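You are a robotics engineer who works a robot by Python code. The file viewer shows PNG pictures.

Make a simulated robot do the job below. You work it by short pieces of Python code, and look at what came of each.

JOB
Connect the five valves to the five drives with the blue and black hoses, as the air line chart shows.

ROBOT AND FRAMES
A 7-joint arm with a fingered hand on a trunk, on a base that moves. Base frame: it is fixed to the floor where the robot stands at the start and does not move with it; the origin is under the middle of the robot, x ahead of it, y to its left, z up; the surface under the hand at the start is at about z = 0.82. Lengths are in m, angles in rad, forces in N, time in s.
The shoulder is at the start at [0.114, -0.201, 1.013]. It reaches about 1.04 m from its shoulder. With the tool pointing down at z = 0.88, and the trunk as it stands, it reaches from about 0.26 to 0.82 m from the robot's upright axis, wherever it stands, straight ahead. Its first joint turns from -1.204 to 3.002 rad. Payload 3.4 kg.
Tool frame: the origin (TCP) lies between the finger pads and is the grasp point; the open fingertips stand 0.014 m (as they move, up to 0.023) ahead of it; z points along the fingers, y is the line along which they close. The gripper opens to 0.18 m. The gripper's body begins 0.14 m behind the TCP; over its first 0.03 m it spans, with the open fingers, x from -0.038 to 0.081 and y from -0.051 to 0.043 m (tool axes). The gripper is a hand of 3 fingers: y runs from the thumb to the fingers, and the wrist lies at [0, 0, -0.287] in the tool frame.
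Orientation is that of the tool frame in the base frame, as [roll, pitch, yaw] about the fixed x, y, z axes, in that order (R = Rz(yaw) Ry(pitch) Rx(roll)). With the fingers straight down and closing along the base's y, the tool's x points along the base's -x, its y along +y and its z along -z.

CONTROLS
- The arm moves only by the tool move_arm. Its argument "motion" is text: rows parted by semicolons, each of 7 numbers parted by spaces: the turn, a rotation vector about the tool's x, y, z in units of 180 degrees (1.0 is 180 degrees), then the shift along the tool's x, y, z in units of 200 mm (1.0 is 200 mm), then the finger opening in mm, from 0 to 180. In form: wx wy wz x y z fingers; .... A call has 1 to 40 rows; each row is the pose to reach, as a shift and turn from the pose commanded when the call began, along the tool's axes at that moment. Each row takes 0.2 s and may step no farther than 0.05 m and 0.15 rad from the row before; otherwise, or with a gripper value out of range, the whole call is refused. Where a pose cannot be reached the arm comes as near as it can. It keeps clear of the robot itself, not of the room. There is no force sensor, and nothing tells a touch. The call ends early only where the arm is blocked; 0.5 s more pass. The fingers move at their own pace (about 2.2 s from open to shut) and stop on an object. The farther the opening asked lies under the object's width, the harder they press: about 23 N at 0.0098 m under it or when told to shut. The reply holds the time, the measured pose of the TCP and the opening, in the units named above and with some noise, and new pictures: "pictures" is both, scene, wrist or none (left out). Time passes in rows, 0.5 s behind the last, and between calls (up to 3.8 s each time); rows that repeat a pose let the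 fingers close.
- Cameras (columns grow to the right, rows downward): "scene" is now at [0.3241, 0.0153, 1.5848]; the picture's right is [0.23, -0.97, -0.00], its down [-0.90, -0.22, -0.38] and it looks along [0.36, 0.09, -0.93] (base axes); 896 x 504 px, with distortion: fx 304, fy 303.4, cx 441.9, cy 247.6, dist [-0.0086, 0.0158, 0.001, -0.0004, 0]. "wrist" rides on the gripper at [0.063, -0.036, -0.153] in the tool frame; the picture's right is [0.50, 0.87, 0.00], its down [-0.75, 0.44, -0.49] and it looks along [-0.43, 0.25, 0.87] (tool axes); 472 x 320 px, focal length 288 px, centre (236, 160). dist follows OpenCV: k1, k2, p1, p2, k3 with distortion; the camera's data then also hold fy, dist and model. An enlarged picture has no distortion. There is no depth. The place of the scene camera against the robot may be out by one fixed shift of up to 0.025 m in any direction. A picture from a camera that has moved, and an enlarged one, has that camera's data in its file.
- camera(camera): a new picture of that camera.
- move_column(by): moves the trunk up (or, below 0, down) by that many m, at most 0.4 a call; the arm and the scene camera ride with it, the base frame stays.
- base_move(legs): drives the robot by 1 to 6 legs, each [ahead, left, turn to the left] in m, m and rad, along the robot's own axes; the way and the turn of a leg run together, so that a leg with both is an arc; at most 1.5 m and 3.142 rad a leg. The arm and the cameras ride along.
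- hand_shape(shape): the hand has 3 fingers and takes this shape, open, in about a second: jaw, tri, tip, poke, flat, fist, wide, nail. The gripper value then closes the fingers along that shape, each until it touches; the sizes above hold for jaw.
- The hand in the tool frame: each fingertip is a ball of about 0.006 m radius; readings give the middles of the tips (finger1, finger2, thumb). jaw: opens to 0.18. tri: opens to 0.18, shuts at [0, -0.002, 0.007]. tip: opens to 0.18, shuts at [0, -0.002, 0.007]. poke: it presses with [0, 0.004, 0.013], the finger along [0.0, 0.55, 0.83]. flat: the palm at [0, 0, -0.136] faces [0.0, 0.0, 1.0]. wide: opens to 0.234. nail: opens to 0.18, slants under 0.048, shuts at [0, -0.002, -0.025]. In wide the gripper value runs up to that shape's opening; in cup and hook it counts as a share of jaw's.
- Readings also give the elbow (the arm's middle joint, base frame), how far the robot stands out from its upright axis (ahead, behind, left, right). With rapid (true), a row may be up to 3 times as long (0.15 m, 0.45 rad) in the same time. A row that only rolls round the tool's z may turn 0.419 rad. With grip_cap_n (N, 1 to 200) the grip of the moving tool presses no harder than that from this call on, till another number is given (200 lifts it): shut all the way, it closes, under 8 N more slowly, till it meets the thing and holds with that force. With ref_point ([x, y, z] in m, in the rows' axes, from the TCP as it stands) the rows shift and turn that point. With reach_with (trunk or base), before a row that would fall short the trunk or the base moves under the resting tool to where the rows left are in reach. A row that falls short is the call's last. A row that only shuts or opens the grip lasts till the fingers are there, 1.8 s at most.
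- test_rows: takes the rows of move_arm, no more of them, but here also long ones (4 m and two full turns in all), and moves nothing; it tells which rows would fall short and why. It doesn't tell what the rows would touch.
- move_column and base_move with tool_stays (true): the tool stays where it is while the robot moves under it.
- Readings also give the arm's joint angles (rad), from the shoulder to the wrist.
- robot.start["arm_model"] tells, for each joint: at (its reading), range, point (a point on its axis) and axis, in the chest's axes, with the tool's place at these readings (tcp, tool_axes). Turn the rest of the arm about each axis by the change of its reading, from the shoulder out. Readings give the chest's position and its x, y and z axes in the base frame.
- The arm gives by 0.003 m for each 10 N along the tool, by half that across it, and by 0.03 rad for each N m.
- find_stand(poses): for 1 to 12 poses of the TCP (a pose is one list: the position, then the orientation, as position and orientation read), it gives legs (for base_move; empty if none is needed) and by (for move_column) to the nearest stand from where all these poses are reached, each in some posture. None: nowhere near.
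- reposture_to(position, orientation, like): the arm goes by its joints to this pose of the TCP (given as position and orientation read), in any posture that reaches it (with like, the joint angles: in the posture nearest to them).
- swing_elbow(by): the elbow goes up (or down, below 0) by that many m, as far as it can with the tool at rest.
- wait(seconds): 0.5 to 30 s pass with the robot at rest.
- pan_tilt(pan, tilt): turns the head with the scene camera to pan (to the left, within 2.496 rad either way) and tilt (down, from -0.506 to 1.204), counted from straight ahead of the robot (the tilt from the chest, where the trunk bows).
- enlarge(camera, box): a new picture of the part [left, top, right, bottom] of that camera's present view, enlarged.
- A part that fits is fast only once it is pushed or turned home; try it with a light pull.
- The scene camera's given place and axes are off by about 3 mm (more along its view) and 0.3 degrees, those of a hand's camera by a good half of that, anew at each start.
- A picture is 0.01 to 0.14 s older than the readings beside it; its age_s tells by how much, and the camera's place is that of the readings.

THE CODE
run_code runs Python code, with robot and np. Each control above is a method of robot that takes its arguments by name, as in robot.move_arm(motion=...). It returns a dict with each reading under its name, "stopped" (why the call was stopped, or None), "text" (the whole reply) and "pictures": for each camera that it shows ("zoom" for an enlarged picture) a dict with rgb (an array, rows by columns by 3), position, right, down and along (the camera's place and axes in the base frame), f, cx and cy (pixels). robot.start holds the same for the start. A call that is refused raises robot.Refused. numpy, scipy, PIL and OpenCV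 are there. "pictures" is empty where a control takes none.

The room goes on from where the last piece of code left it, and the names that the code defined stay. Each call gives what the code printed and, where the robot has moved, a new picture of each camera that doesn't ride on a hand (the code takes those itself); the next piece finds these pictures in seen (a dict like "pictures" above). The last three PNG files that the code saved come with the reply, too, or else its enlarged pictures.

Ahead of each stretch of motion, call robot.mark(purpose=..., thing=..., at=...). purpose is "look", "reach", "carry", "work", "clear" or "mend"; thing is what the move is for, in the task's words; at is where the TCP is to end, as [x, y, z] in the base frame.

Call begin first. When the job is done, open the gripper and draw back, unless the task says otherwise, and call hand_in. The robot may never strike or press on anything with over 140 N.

Request:
begin()

```text
The code runs in /workdir/runs/start0.
clock: 0.0
position: [0.3504, 0.2721, 1.112]
orientation: [-3.141, -0.003, -3.141]
width: 0.18
shape: jaw
fingertips: [[0.0824, 0.0478, 0.0069], [-0.0833, 0.0481, 0.0068], [-0.0003, -0.0961, 0.0074]]
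joint angles: [2.515, -0.328, -0.953, 1.367, 2.121, -2.009, 0.436]
elbow: [0.3946, -0.0498, 1.2336]
trunk travel left (down, up): [-0.125, 0.417]
robot x, y, heading: [-0.0046, -0.0013, 0.003]
stands out: [0.478, 0.255, 0.329, 0.276]
chest position: [0.1001, 0.0003, 1.0182]
chest axes: [[0.947, 0.0001, -0.3213], [0.0, 1.0, 0.0002], [0.3213, -0.0002, 0.947]]
head pan, tilt: [0.237, 1.182]
at 0 s; pictures: scene
```

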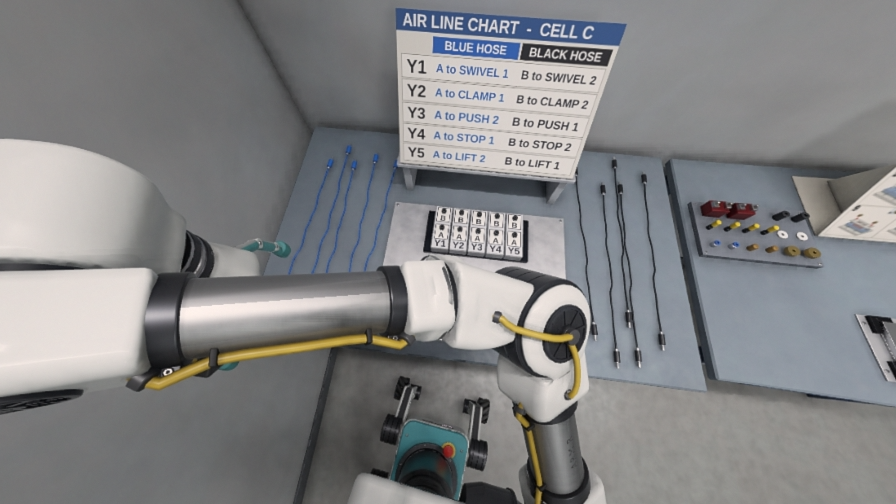

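```python
import json
from PIL import Image
s=robot.start
for k,v in s.items():
    if k!='pictures': print(k, v)
print({k:(v if k!='rgb' else v.shape) for k,v in s['pictures']['scene'].items()})
r=robot.enlarge(camera='scene',box=[380,0,640,180]); Image.fromarray(r['pictures']['zoom']['rgb']).save('a.png')
print({k:(v if k!='rgb' else v.shape) for k,v in r['pictures']['zoom'].items()})
r=robot.enlarge(camera='scene',box=[380,180,580,300]); Image.fromarray(r['pictures']['zoom']['rgb']).save('b.png')
r=robot.camera(camera='wrist'); Image.fromarray(r['pictures']['wrist']['rgb']).save('c.png')
print({k:(v if k!='rgb' else v.shape) for k,v in r['pictures']['wrist'].items()})
```

```text
stopped None
text clock: 0.0
position: [0.3504, 0.2721, 1.112]
orientation: [-3.141, -0.003, -3.141]
width: 0.18
shape: jaw
fingertips: [[0.0824, 0.0478, 0.0069], [-0.0833, 0.0481, 0.0068], [-0.0003, -0.0961, 0.0074]]
joint angles: [2.515, -0.328, -0.953, 1.367, 2.121, -2.009, 0.436]
elbow: [0.3946, -0.0498, 1.2336]
trunk travel left (down, up): [-0.125, 0.417]
robot x, y, heading: [-0.0046, -0.0013, 0.003]
stands out: [0.478, 0.255, 0.329, 0.276]
chest position: [0.1001, 0.0003, 1.0182]
chest axes: [[0.947, 0.0001, -0.3213], [0.0, 1.0, 0.0002], [0.3213, -0.0002, 0.947]]
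head pan, tilt: [0.237, 1.182]
clock 0.0
position [0.3504, 0.2721, 1.112]
orientation [-3.141, -0.003, -3.141]
width 0.18
shape jaw
fingertips [[0.0824, 0.0478, 0.0069], [-0.0833, 0.0481, 0.0068], [-0.0003, -0.0961, 0.0074]]
joint angles [2.515, -0.328, -0.953, 1.367, 2.121, -2.009, 0.436]
elbow [0.3946, -0.0498, 1.2336]
trunk travel left (down, up) [-0.125, 0.417]
robot x, y, heading [-0.0046, -0.0013, 0.003]
stands out [0.478, 0.255, 0.329, 0.276]
chest position [0.1001, 0.0003, 1.0182]
chest axes [[0.947, 0.0001, -0.3213], [0.0, 1.0, 0.0002], [0.3213, -0.0002, 0.947]]
head pan, tilt [0.237, 1.182]
arm_model {'at': [2.51554, -0.32882, -0.95208, 1.36694, 2.12023, -2.00905, 0.43633], 'range': [[-1.15192, 2.96706], [-0.40143, 2.56563], [-2.56563, 2.56563], [0.03491, 2.51327], [-2.86234, 2.86234], [-2.00713, 2.00713], [-3.00197, 3.00197]], 'point': [[0.0155, -0.1258, -0.0004], [0.0155, -0.2007, -0.0004], [0.0791, -0.1634, 0.0884], [0.2076, -0.0517, 0.2996], [0.1721, 0.0468, 0.3545], [0.1082, 0.273, 0.4408], [0.126, 0.273, 0.3888]], 'axis': [[-0.0001, -1.0, 0.0002], [0.8129, -0.0002, -0.5824], [0.5512, 0.3231, 0.7693], [-0.5532, -0.5487, 0.6268], [-0.5001, 0.8205, 0.2769], [0.8571, 0.4232, 0.2938], [0.3244, -0.0003, -0.9459]], 'slides': [False, False, False, False, False, False, False], 'tcp': [0.2014, 0.2729, 0.1692], 'tool_axes': [[-0.9459, -0.0007, -0.3244], [-0.0005, 1.0, -0.0005], [0.3244, -0.0003, -0.9459]]}
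{'position': array([0.3241, 0.0153, 1.5848]), 'right': array([ 0.2344, -0.9721, -0.0012]), 'down': array([-0.901 , -0.2168, -0.3757]), 'along': array([ 0.365 ,  0.0892, -0.9267]), 'f': 304.0, 'cx': 441.9, 'cy': 247.6, 'fy': 303.4, 'dist': array([-0.0086,  0.0158,  0.001 , -0.0004,  0.    ]), 'model': 'radial', 'age_s': 0.096, 'rgb': (504, 896, 3)}
{'position': array([0.3241, 0.0153, 1.5848]), 'right': array([ 0.2344, -0.9721, -0.0012]), 'down': array([-0.901 , -0.2168, -0.3757]), 'along': array([ 0.365 ,  0.0892, -0.9267]), 'f': 851.9, 'cx': 256.8, 'cy': 695.6, 'age_s': 0.096, 'rgb': (506, 896, 3)}
{'position': array([0.2872, 0.2364, 1.2656]), 'right': array([-0.4996,  0.8663,  0.0015]), 'down': array([0.7547, 0.4343, 0.4918]), 'along': array([ 0.4254,  0.2468, -0.8707]), 'f': 287.6, 'cx': 236.0, 'cy': 160.0, 'age_s': 0.084, 'rgb': (320, 472, 3)}
at 0 s; pictures: a.png, b.png, c.png
```

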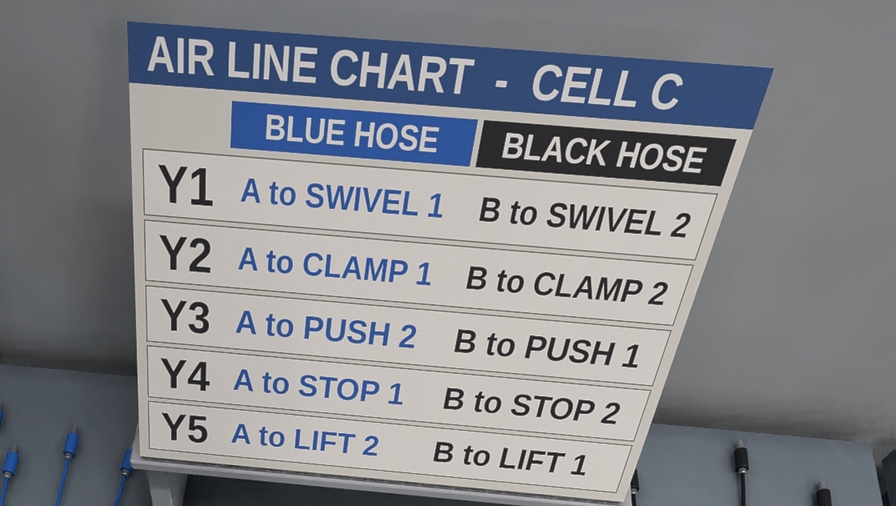

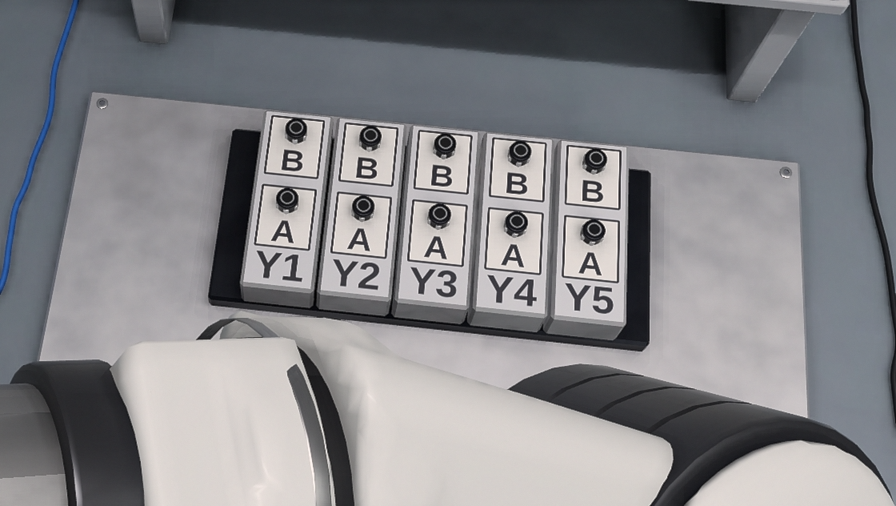

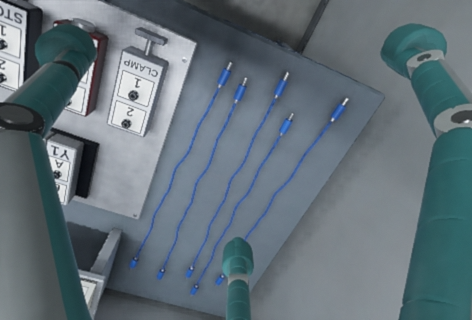

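```python
def zoom(cam,box,name=None):
    r=robot.enlarge(camera=cam,box=list(box)); p=r['pictures']['zoom']
    if name: Image.fromarray(p['rgb']).save(name)
    return p
z1=zoom('wrist',[200,45,370,160],'a.png')
z2=zoom('scene',[570,290,690,380],'b.png')
z3=zoom('wrist',[0,10,210,150],'c.png')
for z in (z1,z2,z3): print({k:(v if k!='rgb' else v.shape) for k,v in z.items()})
```

```text
{'position': array([0.2872, 0.2364, 1.2656]), 'right': array([-0.4996,  0.8663,  0.0015]), 'down': array([0.7547, 0.4343, 0.4918]), 'along': array([ 0.4254,  0.2468, -0.8707]), 'f': 798.5, 'cx': 100.0, 'cy': 319.6, 'age_s': 0.084, 'rgb': (320, 472, 3)}
{'position': array([0.3241, 0.0153, 1.5848]), 'right': array([ 0.2344, -0.9721, -0.0012]), 'down': array([-0.901 , -0.2168, -0.3757]), 'along': array([ 0.365 ,  0.0892, -0.9267]), 'f': 1700.8, 'cx': -604.2, 'cy': -236.4, 'age_s': 0.096, 'rgb': (506, 896, 3)}
{'position': array([0.2872, 0.2364, 1.2656]), 'right': array([-0.4996,  0.8663,  0.0015]), 'down': array([0.7547, 0.4343, 0.4918]), 'along': array([ 0.4254,  0.2468, -0.8707]), 'f': 646.4, 'cx': 530.4, 'cy': 339.8, 'age_s': 0.084, 'rgb': (320, 472, 3)}
at 0 s; pictures: a.png, b.png, c.png
```

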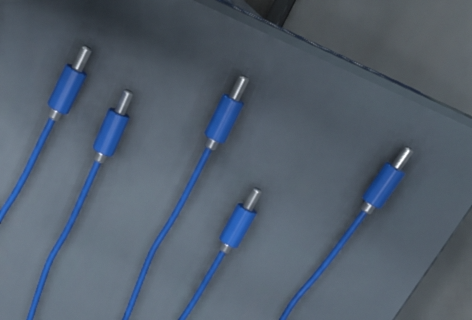

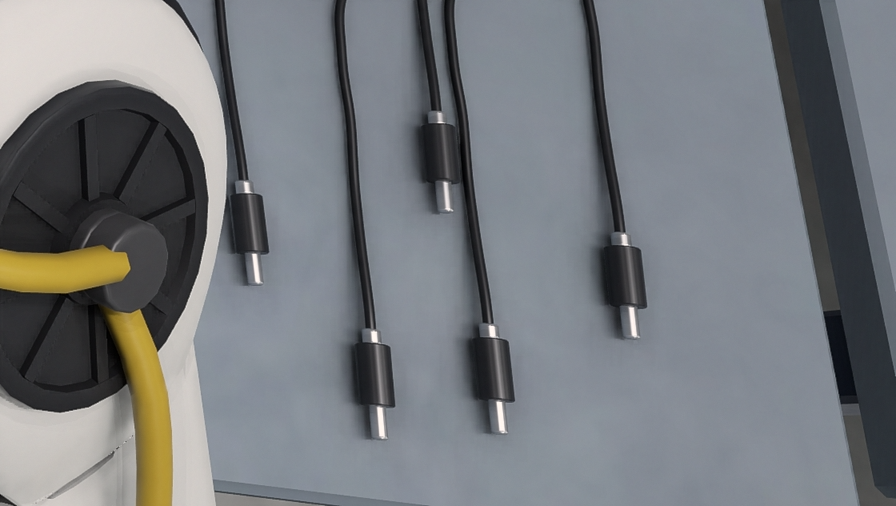

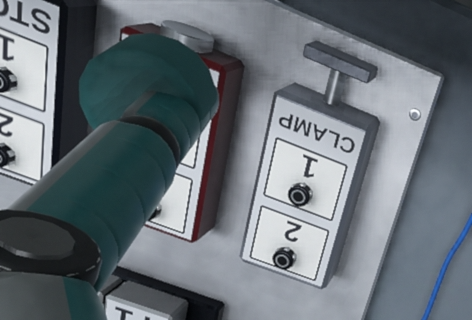

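```python
import cv2
from scipy.spatial.transform import Rotation as Rot
np.set_printoptions(precision=4,suppress=True,linewidth=160)
def ray(p,uv):
    u,v=uv
    if 'dist' in p and p.get('dist') is not None:
        K=np.array([[p['f'],0,p['cx']],[0,p.get('fy',p['f']),p['cy']],[0,0,1]])
        x,y=cv2.undistortPoints(np.array([[[u,v]]],float),K,np.array(p['dist'],float))[0,0]
    else:
        x=(u-p['cx'])/p['f']; y=(v-p['cy'])/p['f']
    d=x*np.array(p['right'])+y*np.array(p['down'])+np.array(p['along'])
    return np.array(p['position'],float), d/np.linalg.norm(d)
def onz(p,uv,z):
    o,d=ray(p,uv); return o+d*(z-o[2])/d[2]
def proj(p,X):
    X=np.atleast_2d(np.array(X,float))-np.array(p['position'])
    c=np.stack([X@np.array(p['right']),X@np.array(p['down']),X@np.array(p['along'])],1)
    x=c[:,0]/c[:,2]; y=c[:,1]/c[:,2]
    if 'dist' in p and p.get('dist') is not None:
        k1,k2,p1,p2,k3=p['dist']; r2=x*x+y*y; k=1+k1*r2+k2*r2*r2+k3*r2**3
        x,y=x*k+2*p1*x*y+p2*(r2+2*x*x), y*k+p1*(r2+2*y*y)+2*p2*x*y
    out=np.stack([x*p['f']+p['cx'],y*p.get('fy',p['f'])+p['cy']],1)
    return out[0] if len(out)==1 else out
def tri(obs):
    A=np.zeros((3,3));b=np.zeros(3);R=[]
    for p,uv in obs:
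        o,d=ray(p,uv);M=np.eye(3)-np.outer(d,d);A+=M;b+=M@o;R.append((o,M))
    X=np.linalg.solve(A,b); return X,[float(np.linalg.norm(M@(X-o))) for o,M in R]
S0=robot.start['pictures']['scene']
W0=robot.camera(camera='wrist')['pictures']['wrist']
zv=zoom('scene',[380,180,580,300])
print('plate corner screw',tri([(zv,(102,103)),(W0,(135.5,215))]))
for n,uv in dict(Y1B=(296,128),Y5B=(596,159),Y1A=(287,197),Y5A=(593,229)).items(): print(n,onz(zv,uv,0.87))
for uv in [(248,222),(375,375),(440,152),(492,370),(624,275)]: print('black near',onz(z2,uv,0.828))
for uv in [(66,90),(111,133),(224,120),(238,227),(383,187)]: print('blue near',onz(z1,uv,0.828))
for uv in [(330,163),(348,150),(354,166),(375,158),(396,163),(604,189),(615,164),(620,190),(644,178)]: print('far',onz(S0,uv,0.828))
print('clamp',onz(z3,(300,195),0.87),onz(z3,(284,258),0.87))
zb=zoom('scene',[300,130,420,200],'a.png')
zk=zoom('scene',[555,145,675,215],'b.png')
zh=zoom('scene',[170,200,330,390],'c.png')
```

```text
plate corner screw (array([0.7422, 0.253 , 0.7905]), [2.5235309379816418e-05, 2.5235309379796045e-05])
Y1B [0.7117 0.104  0.87  ]
Y5B [ 0.7343 -0.0846  0.87  ]
Y1A [0.663  0.0981 0.87  ]
Y5A [ 0.6858 -0.0899  0.87  ]
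black near [ 0.5004 -0.3204  0.828 ]
black near [ 0.4495 -0.3753  0.828 ]
black near [ 0.5505 -0.4008  0.828 ]
black near [ 0.463  -0.4229  0.828 ]
black near [ 0.5156 -0.4778  0.828 ]
blue near [0.3865 0.2732 0.828 ]
blue near [0.3947 0.3062 0.828 ]
blue near [0.3573 0.3566 0.828 ]
blue near [0.4059 0.3997 0.828 ]
blue near [0.3438 0.4579 0.828 ]
far [0.8129 0.4834 0.828 ]
far [0.872  0.4474 0.828 ]
far [0.8193 0.4088 0.828 ]
far [0.8624 0.3564 0.828 ]
far [0.8595 0.2885 0.828 ]
far [ 0.913  -0.3286  0.828 ]
far [ 1.0114 -0.3574  0.828 ]
far [ 0.9204 -0.374   0.828 ]
far [ 0.9797 -0.442   0.828 ]
clamp [0.4623 0.1722 0.87  ] [0.5077 0.1778 0.87  ]
at 0 s; pictures: a.png, b.png, c.png
```

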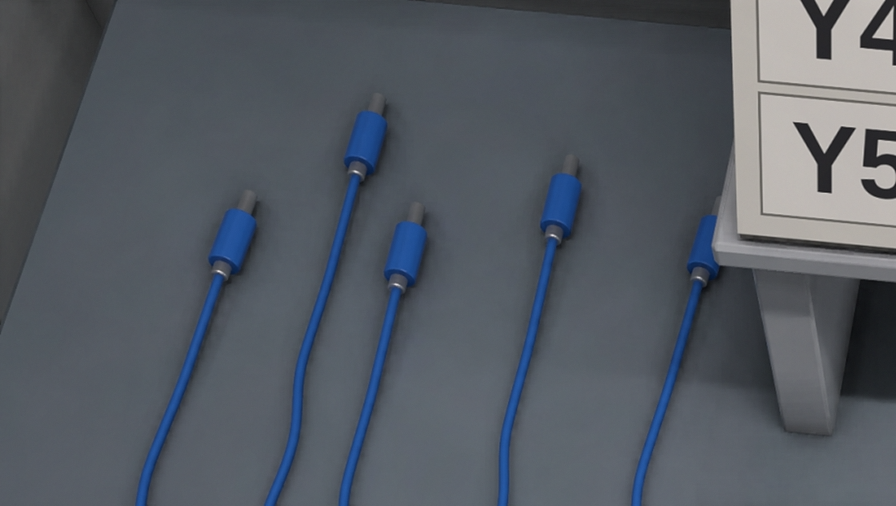

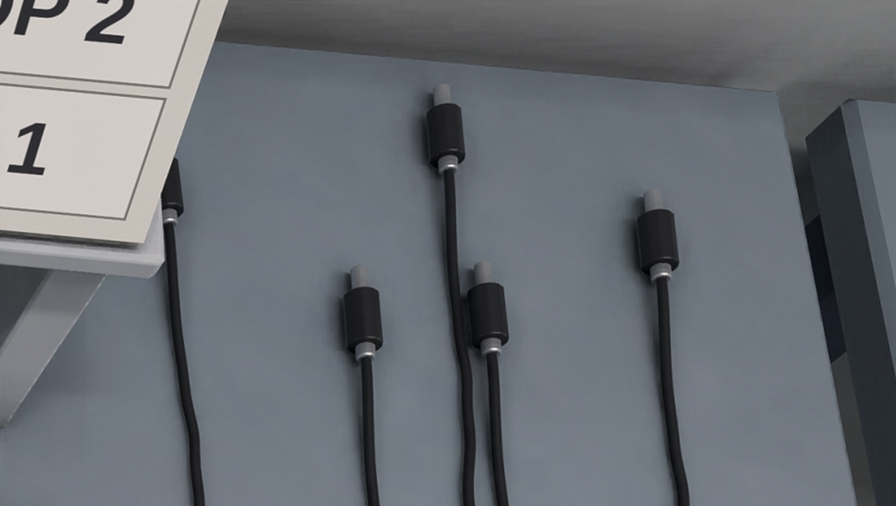

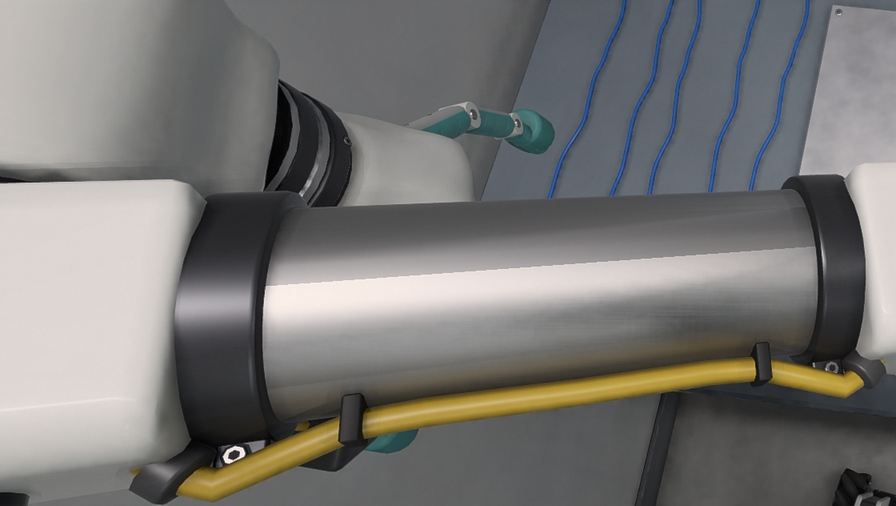

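```python
za=zoom('wrist',[340,0,472,110],'a.png')
zb2=zoom('wrist',[180,225,300,320],'b.png')
zc=zoom('scene',[225,215,305,275],'c.png')
```

```text
at 0 s; pictures: a.png, b.png, c.png
```

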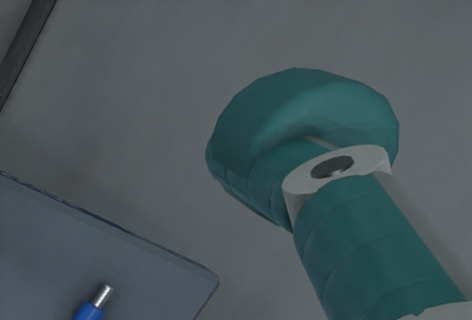

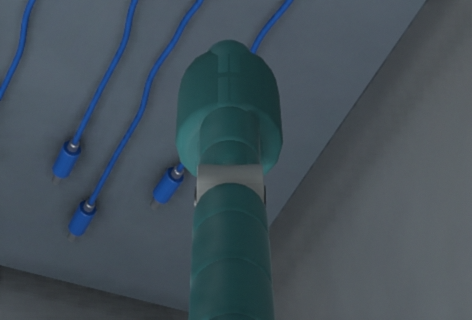

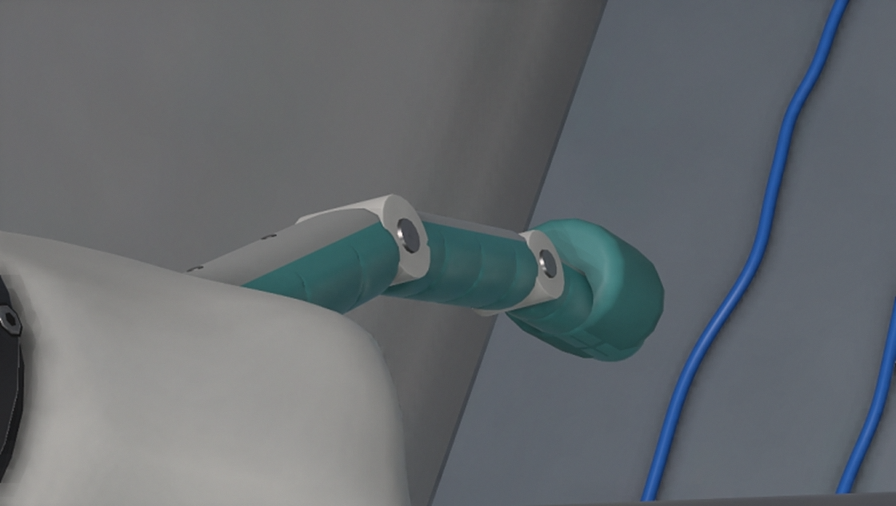

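```python
AM=robot.start['arm_model']
Q0=np.array(AM['at']);PT=np.array(AM['point']);AX=np.array(AM['axis']);AX/=np.linalg.norm(AX,axis=1)[:,None]
LO,HI=np.array(AM['range']).T
T0=np.array(AM['tcp']);RT0=np.array(AM['tool_axes']).T
print(RT0, np.array(robot.start['chest axes']).T@RT0)
def rod(a,t):
    K=np.array([[0,-a[2],a[1]],[a[2],0,-a[0]],[-a[1],a[0],0]]);return np.eye(3)+np.sin(t)*K+(1-np.cos(t))*K@K
def fk(q,ch):
    cp,cR=ch; R=cR.copy();t=cp.copy();P=[];A=[]
    for i in range(7):
        P.append(R@PT[i]+t);A.append(R@AX[i])
        Ri=rod(AX[i],q[i]-Q0[i]); t=t+R@(PT[i]-Ri@PT[i]); R=R@Ri
    return R@T0+t,R@RT0,np.array(P),np.array(A)
def chest(r): return np.array(r['chest position']),np.array(r['chest axes']).T
p,R,P,A=fk(np.array(s['joint angles']),chest(s));print(p,R,P)
print('upper',np.linalg.norm(PT[3]-PT[1]),'fore',np.linalg.norm(PT[5]-PT[3]))
print('wall/floor',onz(S0,(297,500),0),onz(S0,(333,352),0))
print('table corners',[onz(S0,uv,0.82) for uv in [(317,126),(666,159),(705,389),(340,346),(500,364)]])
print('chart feet',onz(zv,(152,42),0.82),onz(zv,(742,100),0.82))
print('plate corners',onz(zv,(92,94),0.825),onz(zv,(799,162),0.825))
print('base front',[onz(S0,uv,0.15) for uv in [(403,378),(483,400),(430,420)]])
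zf=zoom('scene',[330,340,600,504],'a.png')
zw=zoom('wrist',[0,120,200,320],'b.png')
zs=zoom('scene',[470,205,540,265],'c.png')
```

```text
[[-0.9459 -0.0005  0.3244]
 [-0.0007  1.     -0.0003]
 [-0.3244 -0.0005 -0.9459]] [[-1.     -0.0006  0.0033]
 [-0.0007  1.     -0.0001]
 [-0.0033 -0.0001 -1.    ]]
[0.3456 0.2729 1.1136] [[-1.     -0.0002  0.0024]
 [-0.0003  1.     -0.0006]
 [-0.0024 -0.0006 -1.    ]] [[ 0.1146 -0.1255  1.0128]
 [ 0.1146 -0.2004  1.0128]
 [ 0.2035 -0.1632  1.0764]
 [ 0.3932 -0.0517  1.2351]
 [ 0.3773  0.0468  1.2985]
 [ 0.3448  0.2731  1.4007]
 [ 0.3449  0.273   1.3457]]
upper 0.38613910705858323 fore 0.36776064226613486
wall/floor [-0.3032  0.4897  0.    ] [0.2808 0.5601 0.    ]
table corners [array([0.9461, 0.5837, 0.82  ]), array([ 1.074 , -0.5127,  0.82  ]), array([ 0.4285, -0.5731,  0.82  ]), array([0.32  , 0.2669, 0.82  ]), array([ 0.3699, -0.1132,  0.82  ])]
chart feet [0.7818 0.2241 0.82  ] [ 0.8316 -0.1823  0.82  ]
plate corners [0.7292 0.2513 0.825 ] [ 0.7895 -0.223   0.825 ]
base front [array([0.2554, 0.1741, 0.15  ]), array([ 0.2524, -0.1792,  0.15  ]), array([0.128 , 0.0203, 0.15  ])]
at 0 s; pictures: a.png, b.png, c.png
```

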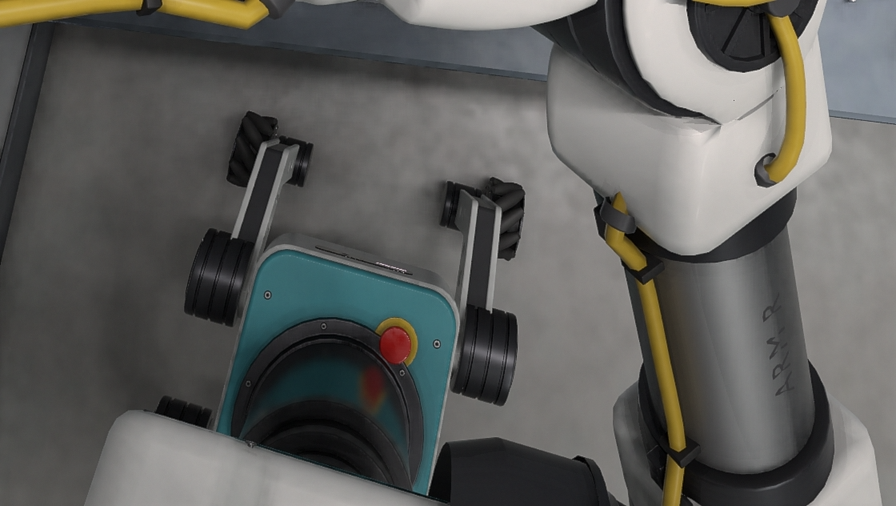

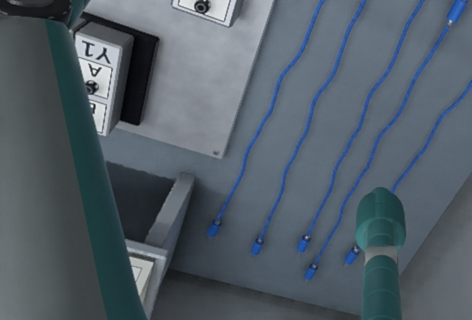

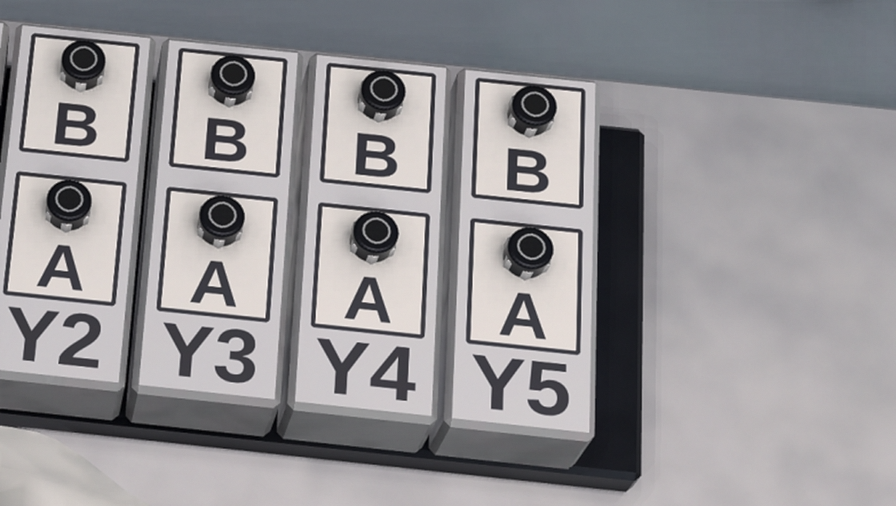

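```python
from scipy.optimize import least_squares
PSI=0.12
U=np.array([np.cos(PSI),np.sin(PSI),0]);V=np.array([-np.sin(PSI),np.cos(PSI),0]);Z=np.array([0,0,1.])
def T(u,v,z): return u*U+v*V+z*Z
def uvz(p): p=np.asarray(p); return np.array([p@U,p@V,p[2]])
def nrm(a): a=np.asarray(a,float); return a/np.linalg.norm(a)
def lean(d,al,roll=0):
    d=nrm([d[0],d[1],0]); z=np.sin(al)*d-np.cos(al)*Z; e=np.cos(al)*d+np.sin(al)*Z
    y=-e; x=np.cross(y,z); return np.stack([x,y,z],1)@rod(Z,roll)
def rpy(R): return Rot.from_matrix(R).as_euler('xyz')
def Rof(o): return Rot.from_euler('xyz',o).as_matrix()
def ik(p,R,ch,q0,it=150,null=0.15):
    q=q0.copy()
    for k in range(it):
        pp,RR,P,A=fk(q,ch); e=np.r_[p-pp,0.3*Rot.from_matrix(R@RR.T).as_rotvec()]
        J=np.vstack([np.cross(A,pp-P).T,0.3*A.T]); Jp=J.T@np.linalg.inv(J@J.T+1e-5*np.eye(6))
        g=np.exp(-(q-LO)/0.2)-np.exp(-(HI-q)/0.2)
        dq=Jp@e+(np.eye(7)-Jp@J)@g*null*(k<it-15)
        m=np.abs(dq).max(); q=np.clip(q+dq*min(1,0.2/max(m,1e-9)),LO,HI)
    return q,np.linalg.norm(e),np.minimum(q-LO,HI-q).min()
a45=np.radians(45)
poses={'bn1':(T(.42,.225,.83),lean(-U,a45)),'bn5':(T(.40,.41,.83),lean(-U,a45)),'bf2':(T(.90,.25,.83),lean(U,a45)),'bf5':(T(.87,.385,.83),lean(U,a45)),
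'kn1':(T(.46,-.378,.83),lean(-U,a45)),'kn5':(T(.455,-.536,.83),lean(-U,a45)),'kf3':(T(.96,-.476,.83),lean(U,a45)),'kf5':(T(.92,-.556,.83),lean(U,a45)),
'bside':(T(.55,.22,.83),lean(V-0.5*U,a45)),'kside':(T(.55,-.37,.83),lean(-V-0.5*U,a45)),
'd1':(T(.48,.115,.89),lean(-U,0)),'d3':(T(.48,-.077,.89),lean(-U,0)),'d5':(T(.48,-.27,.89),lean(-U,0)),'v1':(T(.72,.018,.89),lean(U,0)),'v5':(T(.72,-.17,.89),lean(U,0))}
cp,cR=chest(s)
for name,sh,pit in [('now',[0,0,0],0),('l.15 f.06',[.06,.15,0],0),('l.15 f.1 up.15',[.06,.15,.15],-0.12),('l.15 f.1 up.3',[.03,.15,.3],-0.24)]:
    ch=(cp+np.array(sh),rod(np.array([0,1,0]),pit)@cR); print(name)
    for k,(p,R) in poses.items():
        q,e,m=ik(p,R,ch,np.array(s['joint angles'])); print('  ',k,np.round(q,2),round(e,3),round(m,2),'elbow',np.round(fk(q,ch)[2][3],2))
print(robot.find_stand(poses=[list(p)+list(rpy(R)) for k,(p,R) in poses.items() if k not in('d3','bside','kside')]))
```

```text
now
   bn1 [ 1.99 -0.33 -1.5   1.11  2.41 -1.8   1.45] 0.0 0.07 elbow [ 0.47 -0.05  1.05]
   bn5 [ 1.9  -0.4  -1.22  0.54  2.06 -1.95  1.44] 0.304 0.0 elbow [ 0.46 -0.02  1.03]
   bf2 [ 1.92 -0.4  -1.78  0.49  1.06 -1.09 -1.96] 0.108 0.0 elbow [ 0.46 -0.02  1.02]
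   bf5 [ 1.87 -0.4  -1.64  0.37  0.86 -1.21 -1.87] 0.34 0.0 elbow [ 0.46 -0.02  1.  ]
   kn1 [ 2.44  0.71 -2.28  1.61  2.4  -1.93  0.57] 0.0 0.08 elbow [ 0.39 -0.43  1.16]
   kn5 [ 2.46  0.8  -2.46  1.36  2.21 -2.01  0.18] 0.002 0.0 elbow [ 0.37 -0.46  1.14]
   kf3 [ 1.98  0.64 -1.75  0.98  1.48 -0.75 -2.83] 0.0 0.17 elbow [ 0.44 -0.41  1.04]
   kf5 [ 1.97  0.78 -1.68  1.    1.54 -0.77 -3.  ] 0.0 0.0 elbow [ 0.41 -0.45  1.03]
   bside [ 1.92  0.15 -1.47  1.6   2.15 -1.09  2.33] 0.0 0.56 elbow [ 0.5  -0.23  1.03]
   kside [ 2.48  0.45 -2.31  1.84  1.91 -1.82 -0.14] 0.0 0.19 elbow [ 0.42 -0.34  1.19]
   d1 [ 2.38  0.07 -1.53  1.9   2.05 -1.49  1.69] 0.0 0.47 elbow [ 0.46 -0.2   1.19]
   d3 [ 2.41  0.57 -1.59  2.21  2.07 -1.52  1.51] 0.0 0.3 elbow [ 0.41 -0.38  1.18]
   d5 [ 2.46  1.03 -1.69  2.27  2.03 -1.66  1.13] 0.0 0.24 elbow [ 0.31 -0.51  1.13]
   v1 [ 2.29  0.01 -1.73  1.16  1.99 -1.59 -2.14] 0.0 0.41 elbow [ 0.47 -0.17  1.16]
   v5 [ 2.32  0.39 -1.8   1.39  1.97 -1.59 -2.31] 0.0 0.42 elbow [ 0.45 -0.32  1.16]
l.15 f.06
   bn1 [ 1.97  0.12 -1.47  1.81  2.46 -1.63  1.64] 0.0 0.38 elbow [ 0.56 -0.07  1.05]
   bn5 [ 1.94 -0.36 -1.43  1.36  2.37 -1.64  1.68] 0.0 0.05 elbow [0.52 0.11 1.03]
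   bf2 [ 1.98  0.   -1.74  1.52  0.87 -1.32 -1.59] 0.0 0.41 elbow [ 0.56 -0.02  1.04]
   bf5 [ 1.96 -0.33 -1.73  1.22  0.9  -1.36 -1.57] 0.0 0.07 elbow [0.53 0.11 1.03]
   kn1 [ 2.62  1.   -2.49  1.69  2.19 -2.01  0.36] 0.002 0.0 elbow [ 0.36 -0.36  1.14]
   kn5 [ 2.52  0.99 -2.57  1.26  1.96 -2.01 -0.11] 0.02 0.0 elbow [ 0.37 -0.36  1.12]
   kf3 [ 1.92  0.88 -1.55  1.    1.57 -0.82 -3.  ] 0.042 0.0 elbow [ 0.44 -0.33  1.02]
   kf5 [ 1.82  0.91 -1.28  0.83  1.57 -0.94 -3.  ] 0.122 0.0 elbow [ 0.44 -0.34  1.  ]
   bside [ 1.98  0.58 -1.52  2.06  2.22 -1.03  2.33] 0.0 0.46 elbow [ 0.51 -0.23  1.05]
   kside [ 2.56  0.89 -2.37  2.09  1.63 -1.93 -0.24] 0.0 0.08 elbow [ 0.39 -0.33  1.16]
   d1 [ 2.41  0.47 -1.47  2.35  2.13 -1.48  1.77] 0.0 0.16 elbow [ 0.48 -0.2   1.19]
   d3 [ 2.45  1.03 -1.54  2.49  2.16 -1.64  1.37] 0.0 0.02 elbow [ 0.37 -0.36  1.13]
   d5 [ 2.38  1.45 -1.53  2.35  2.   -1.9   0.84] 0.0 0.11 elbow [ 0.24 -0.43  1.05]
   v1 [ 2.36  0.46 -1.75  1.71  1.99 -1.55 -2.06] 0.0 0.45 elbow [ 0.5  -0.19  1.17]
   v5 [ 2.39  0.78 -1.82  1.71  1.93 -1.63 -2.37] 0.0 0.38 elbow [ 0.44 -0.3   1.15]
l.15 f.1 up.15
   bn1 [ 1.67  0.1  -1.69  1.79  2.23 -1.49  1.5 ] 0.0 0.5 elbow [ 0.56 -0.06  1.12]
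   bn5 [ 1.52 -0.36 -1.57  1.33  2.1  -1.6   1.59] 0.0 0.04 elbow [0.51 0.12 1.08]
   bf2 [ 1.56 -0.01 -1.78  1.41  0.57 -1.25 -1.56] 0.0 0.39 elbow [ 0.55 -0.01  1.08]
   bf5 [ 1.5  -0.36 -1.77  1.09  0.58 -1.29 -1.57] 0.0 0.05 elbow [0.51 0.11 1.06]
   kn1 [ 2.04  1.05 -2.24  1.65  1.97 -1.86  0.39] 0.0 0.15 elbow [ 0.38 -0.37  1.2 ]
   kn5 [ 1.93  1.05 -2.25  1.19  1.81 -1.89 -0.07] 0.0 0.11 elbow [ 0.39 -0.37  1.18]
   kf3 [ 1.54  0.82 -1.51  0.9   1.57 -0.61 -3.  ] 0.064 0.0 elbow [ 0.45 -0.31  1.1 ]
   kf5 [ 1.43  0.82 -1.12  0.69  1.57 -0.77 -3.  ] 0.171 0.0 elbow [ 0.45 -0.31  1.08]
   bside [ 1.69  0.54 -1.74  2.02  2.03 -0.85  2.2 ] 0.0 0.5 elbow [ 0.52 -0.22  1.13]
   kside [ 2.02  0.91 -2.28  2.03  1.38 -1.83 -0.12] 0.0 0.18 elbow [ 0.43 -0.34  1.21]
   d1 [ 2.09  0.42 -1.78  2.49  1.68 -1.3   1.9 ] 0.0 0.02 elbow [ 0.52 -0.18  1.27]
   d3 [ 2.03  1.08 -1.79  2.51  1.64 -1.47  1.43] 0.066 0.0 elbow [ 0.38 -0.37  1.21]
   d5 [ 1.7   1.55 -1.45  2.47  1.61 -1.6   0.8 ] 0.0 0.04 elbow [ 0.22 -0.43  1.17]
   v1 [ 1.96  0.5  -1.77  1.82  1.7  -1.43 -1.97] 0.0 0.58 elbow [ 0.52 -0.21  1.22]
   v5 [ 1.93  0.84 -1.74  1.82  1.66 -1.49 -2.3 ] 0.0 0.52 elbow [ 0.45 -0.32  1.2 ]
l.15 f.1 up.3
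   bn1 [ 1.31  0.03 -1.8   1.49  2.01 -1.49  1.29] 0.0 0.43 elbow [ 0.51 -0.03  1.18]
   bn5 [ 1.08 -0.4  -1.6   0.93  1.78 -1.67  1.3 ] 0.04 0.0 elbow [0.43 0.13 1.13]
   bf2 [ 1.15 -0.14 -1.78  0.95  0.35 -0.97 -1.62] 0.0 0.26 elbow [0.47 0.04 1.13]
   bf5 [ 1.14 -0.4  -1.98  0.59  0.52 -0.94 -1.56] 0.152 0.0 elbow [0.44 0.13 1.14]
   kn1 [ 1.48  0.86 -2.07  1.29  1.86 -1.69  0.25] 0.0 0.32 elbow [ 0.41 -0.32  1.25]
   kn5 [ 1.22  0.64 -1.81  0.35  1.61 -1.8  -0.41] 0.0 0.21 elbow [ 0.44 -0.26  1.17]
   kf3 [ 1.18  0.46 -1.04  0.33  1.6  -0.58 -3.  ] 0.229 0.0 elbow [ 0.47 -0.2   1.17]
   kf5 [ 1.2   0.49 -0.88  0.18  1.62 -0.7  -3.  ] 0.274 0.0 elbow [ 0.47 -0.21  1.18]
   bside [ 1.28  0.44 -1.74  1.7   1.93 -0.86  1.96] 0.0 0.81 elbow [ 0.48 -0.19  1.18]
   kside [ 1.47  0.78 -2.12  1.69  1.17 -1.69 -0.16] 0.0 0.31 elbow [ 0.43 -0.3   1.25]
   d1 [ 1.53  0.43 -1.92  2.33  1.21 -1.36  1.84] 0.0 0.18 elbow [ 0.5  -0.18  1.26]
   d3 [ 1.42  1.01 -1.83  2.46  1.13 -1.39  1.39] 0.0 0.05 elbow [ 0.37 -0.36  1.26]
   d5 [ 1.34  1.42 -1.69  2.3   1.24 -1.29  0.82] 0.0 0.21 elbow [ 0.23 -0.43  1.29]
   v1 [ 1.51  0.44 -1.74  1.64  1.42 -1.35 -2.04] 0.0 0.66 elbow [ 0.5  -0.19  1.26]
   v5 [ 1.46  0.76 -1.66  1.63  1.42 -1.36 -2.37] 0.0 0.63 elbow [ 0.44 -0.29  1.26]
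{'stopped': None, 'text': 'legs: [[0.15, 0.075, 0.0], [0.0, 0.0, 0.262]]\nby: 0.0', 'legs': [[0.15, 0.075, 0.0], [0.0, 0.0, 0.262]], 'by': 0.0, 'pictures': {}}
at 0 s; pictures: scene
```

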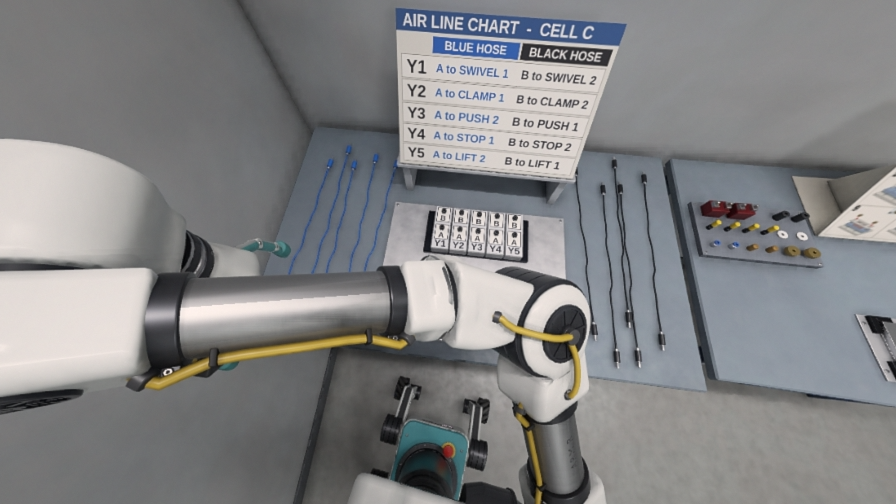

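```python
def show(r,keys=('clock','position','orientation','width','fingertips','joint angles','elbow','robot x, y, heading','chest position','stopped')):
    print({k:r.get(k) for k in keys})
robot.mark(purpose='reach',thing='blue hose',at=[0.387,0.273,0.83])
r=robot.hand_shape(shape='tip');show(r)
r=robot.move_column(by=0.15,tool_stays=True);print(r['text']);LAST=r
```

```text
{'clock': 0.9, 'position': [0.3505, 0.2717, 1.1122], 'orientation': [-3.141, -0.003, -3.141], 'width': 0.18, 'fingertips': [[0.0824, 0.0478, 0.0069], [-0.0833, 0.0481, 0.0068], [-0.0003, -0.0961, 0.0074]], 'joint angles': [2.515, -0.328, -0.951, 1.367, 2.121, -2.009, 0.436], 'elbow': [0.3907, -0.0539, 1.2365], 'robot x, y, heading': [-0.0046, -0.0013, 0.003], 'chest position': [0.1001, 0.0003, 1.0182], 'stopped': None}
clock: 3.9
position: [0.3505, 0.2718, 1.1116]
orientation: [-3.141, -0.003, -3.141]
width: 0.18
shape: tip
fingertips: [[0.0824, 0.0478, 0.0069], [-0.0833, 0.0481, 0.0068], [-0.0003, -0.0961, 0.0074]]
joint angles: [2.068, -0.227, -1.246, 1.614, 1.977, -1.765, 0.375]
elbow: [0.3856, -0.0849, 1.3215]
trunk travel left (down, up): [-0.275, 0.267]
robot x, y, heading: [-0.0046, -0.0013, 0.003]
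stands out: [0.466, 0.255, 0.329, 0.272]
chest position: [0.0332, -0.0011, 1.1672]
chest axes: [[0.995, 0.0, -0.1], [0.0, 1.0, 0.0004], [0.1, -0.0004, 0.995]]
head pan, tilt: [0.237, 1.182]
at 4 s; pictures: scene
```

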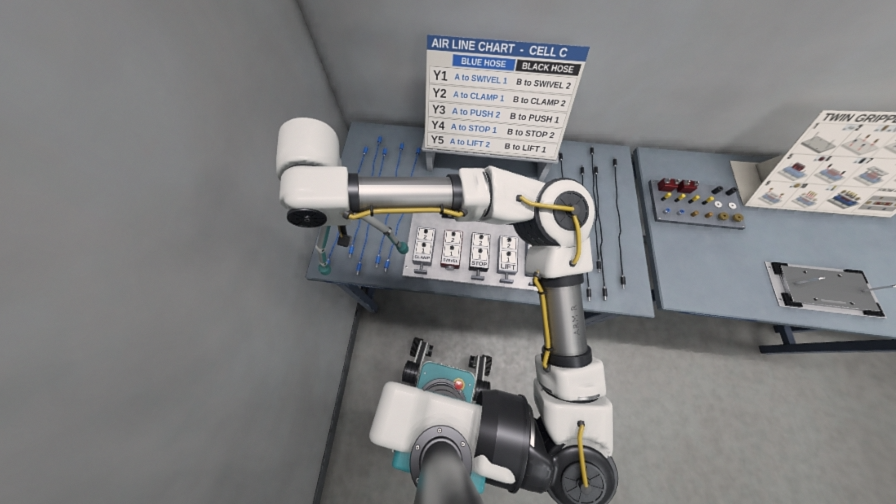

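```python
S1=seen['scene'];print({k:v for k,v in S1.items() if k!='rgb'})
zd1=zoom('scene',[400,212,550,296],'a.png')
zb1=zoom('scene',[305,200,425,290],'b.png')
zk1=zoom('scene',[545,135,665,205],'c.png')
zbf1=zoom('scene',[335,118,455,188])
```

```text
{'position': array([0.1262, 0.015 , 1.7555]), 'right': array([ 0.2344, -0.9721, -0.0011]), 'down': array([-0.9006, -0.2167, -0.3768]), 'along': array([ 0.3661,  0.0893, -0.9263]), 'f': 304.0, 'cx': 441.9, 'cy': 247.6, 'fy': 303.4, 'dist': array([-0.0086,  0.0158,  0.001 , -0.0004,  0.    ]), 'model': 'radial', 'age_s': 0.105}
at 4 s; pictures: a.png, b.png, c.png
```

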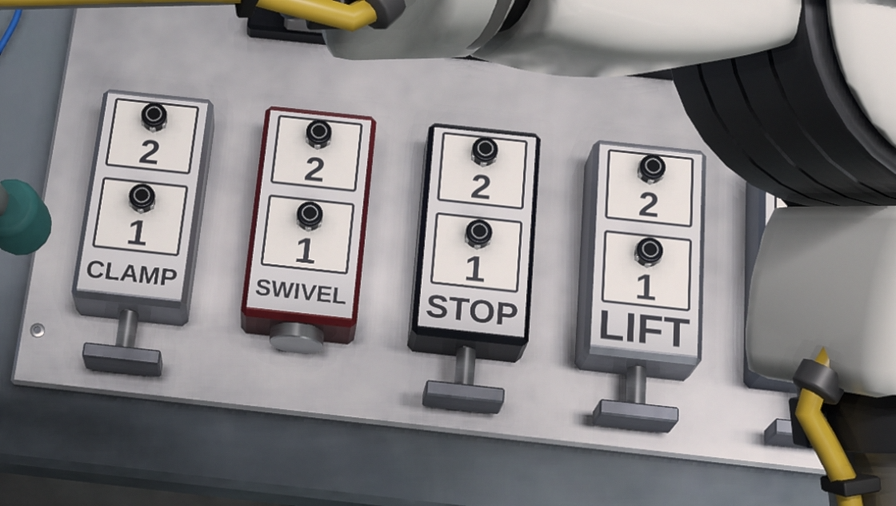

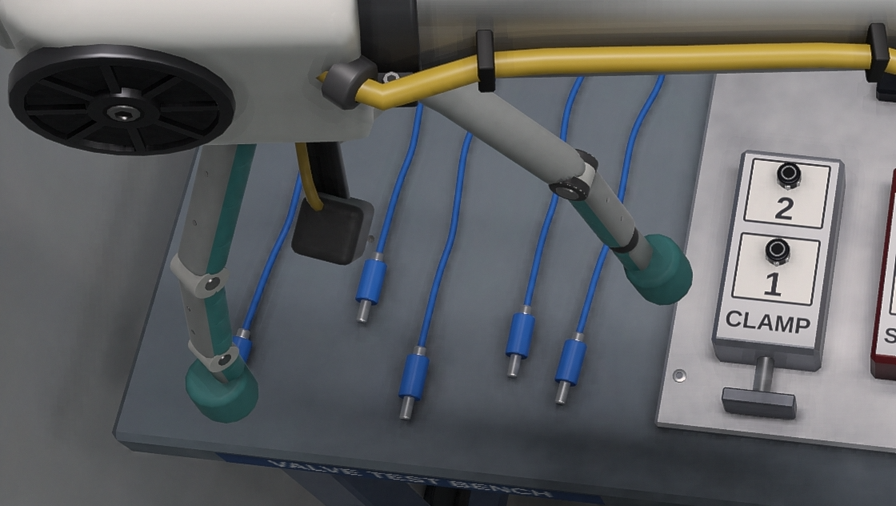

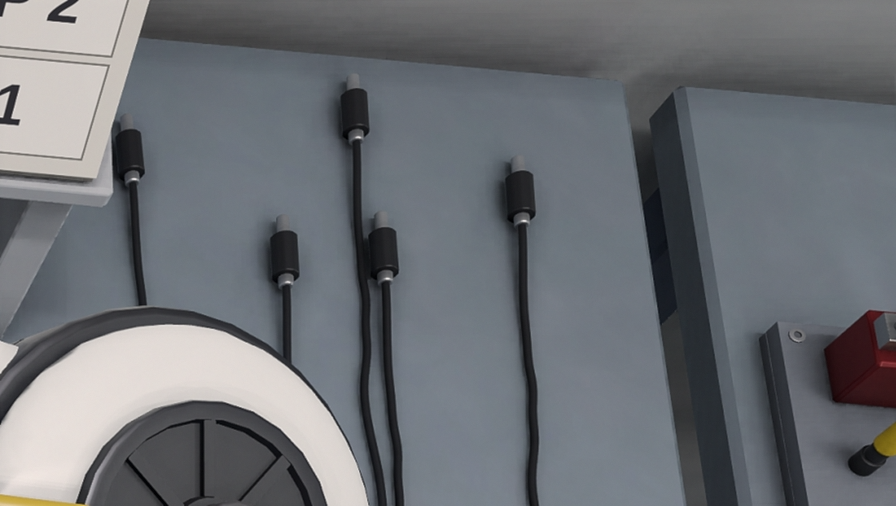

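```python
def pr(n,t): print(n,np.round(t[0],4),'uvz',np.round(uvz(t[0]),4),np.round(t[1],4))
pr('clamp1',tri([(zd1,(142,195)),(z3,(300,195))]))
pr('clamp2',tri([(zd1,(154,115)),(z3,(284,258))]))
pr('screw',tri([(zd1,(38,330)),(z3,(415,115))]))
for a,b in [((571,359),(66,90)),((520,334),(111,133)),((413,375),(224,120)),((371,281),(238,227))]: pr('bn',tri([(zb1,a),(z1,b)]))
for a,b in [((285,253),(362,317)),((355,111),(445,131)),((383,251),(488,313)),((520,193),(657,236))]: pr('kf (scene only)',tri([(zk1,a),(zk,b)]))
# chart corners, scene only
for a,b in [((427,35),(397,9)),((590,46),(628,24)),((424,148),(399,161)),((557,160),(577,177))]: pr('chart',tri([(S1,a),(S0,b)]))
zt=zoom('scene',[385,228,425,262],'a.png')
zt2=zoom('scene',[305,245,345,280],'b.png')
print(proj(zt,np.array(LAST['position'])+Rof(LAST['orientation'])@np.array(LAST['fingertips'][2])),zt['f'])
print(proj(zt2,np.array(LAST['position'])+Rof(LAST['orientation'])@np.array(LAST['fingertips'][0])))
Image.fromarray(zbf1['rgb']).save('c.png')
```

```text
clamp1 [0.4872 0.1651 0.8244] uvz [0.5034 0.1056 0.8244] [0.0043 0.0043]
clamp2 [0.5388 0.1713 0.8209] uvz [0.5555 0.1056 0.8209] [0.0035 0.0035]
screw [0.4077 0.2083 0.7883] uvz [0.4297 0.158  0.7883] [0.005 0.005]
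bn [0.4    0.2741 0.7942] uvz [0.4299 0.2243 0.7942] [0.006 0.006]
bn [0.4104 0.3109 0.7869] uvz [0.4447 0.2596 0.7869] [0.0058 0.0058]
bn [0.3591 0.349  0.8394] uvz [0.3983 0.3035 0.8394] [0.0057 0.0057]
bn [0.3959 0.3766 0.8776] uvz [0.4382 0.3265 0.8776] [0.0058 0.0058]
kf (scene only) [ 0.9072 -0.3223  0.8355] uvz [ 0.8621 -0.4286  0.8355] [0.0007 0.0007]
kf (scene only) [ 1.014  -0.3554  0.8282] uvz [ 0.9641 -0.4742  0.8282] [0.0001 0.0001]
kf (scene only) [ 0.9193 -0.3703  0.837 ] uvz [ 0.8683 -0.4777  0.837 ] [0.0002 0.0002]
kf (scene only) [ 0.9781 -0.44    0.8308] uvz [ 0.9184 -0.5539  0.8308] [0. 0.]
chart [0.9283 0.2497 1.2182] uvz [0.9515 0.1368 1.2182] [0.0002 0.0002]
chart [ 0.9637 -0.1723  1.23  ] uvz [ 0.9362 -0.2864  1.23  ] [0.001 0.001]
chart [0.7676 0.2315 0.9651] uvz [0.7898 0.1379 0.9651] [0.0025 0.0025]
chart [ 0.8083 -0.1927  0.9815] uvz [ 0.7794 -0.2881  0.9815] [0.0038 0.0038]
[332.7913 344.5129] 4500.2
[448.8033 368.4651]
at 4 s; pictures: a.png, b.png, c.png
```

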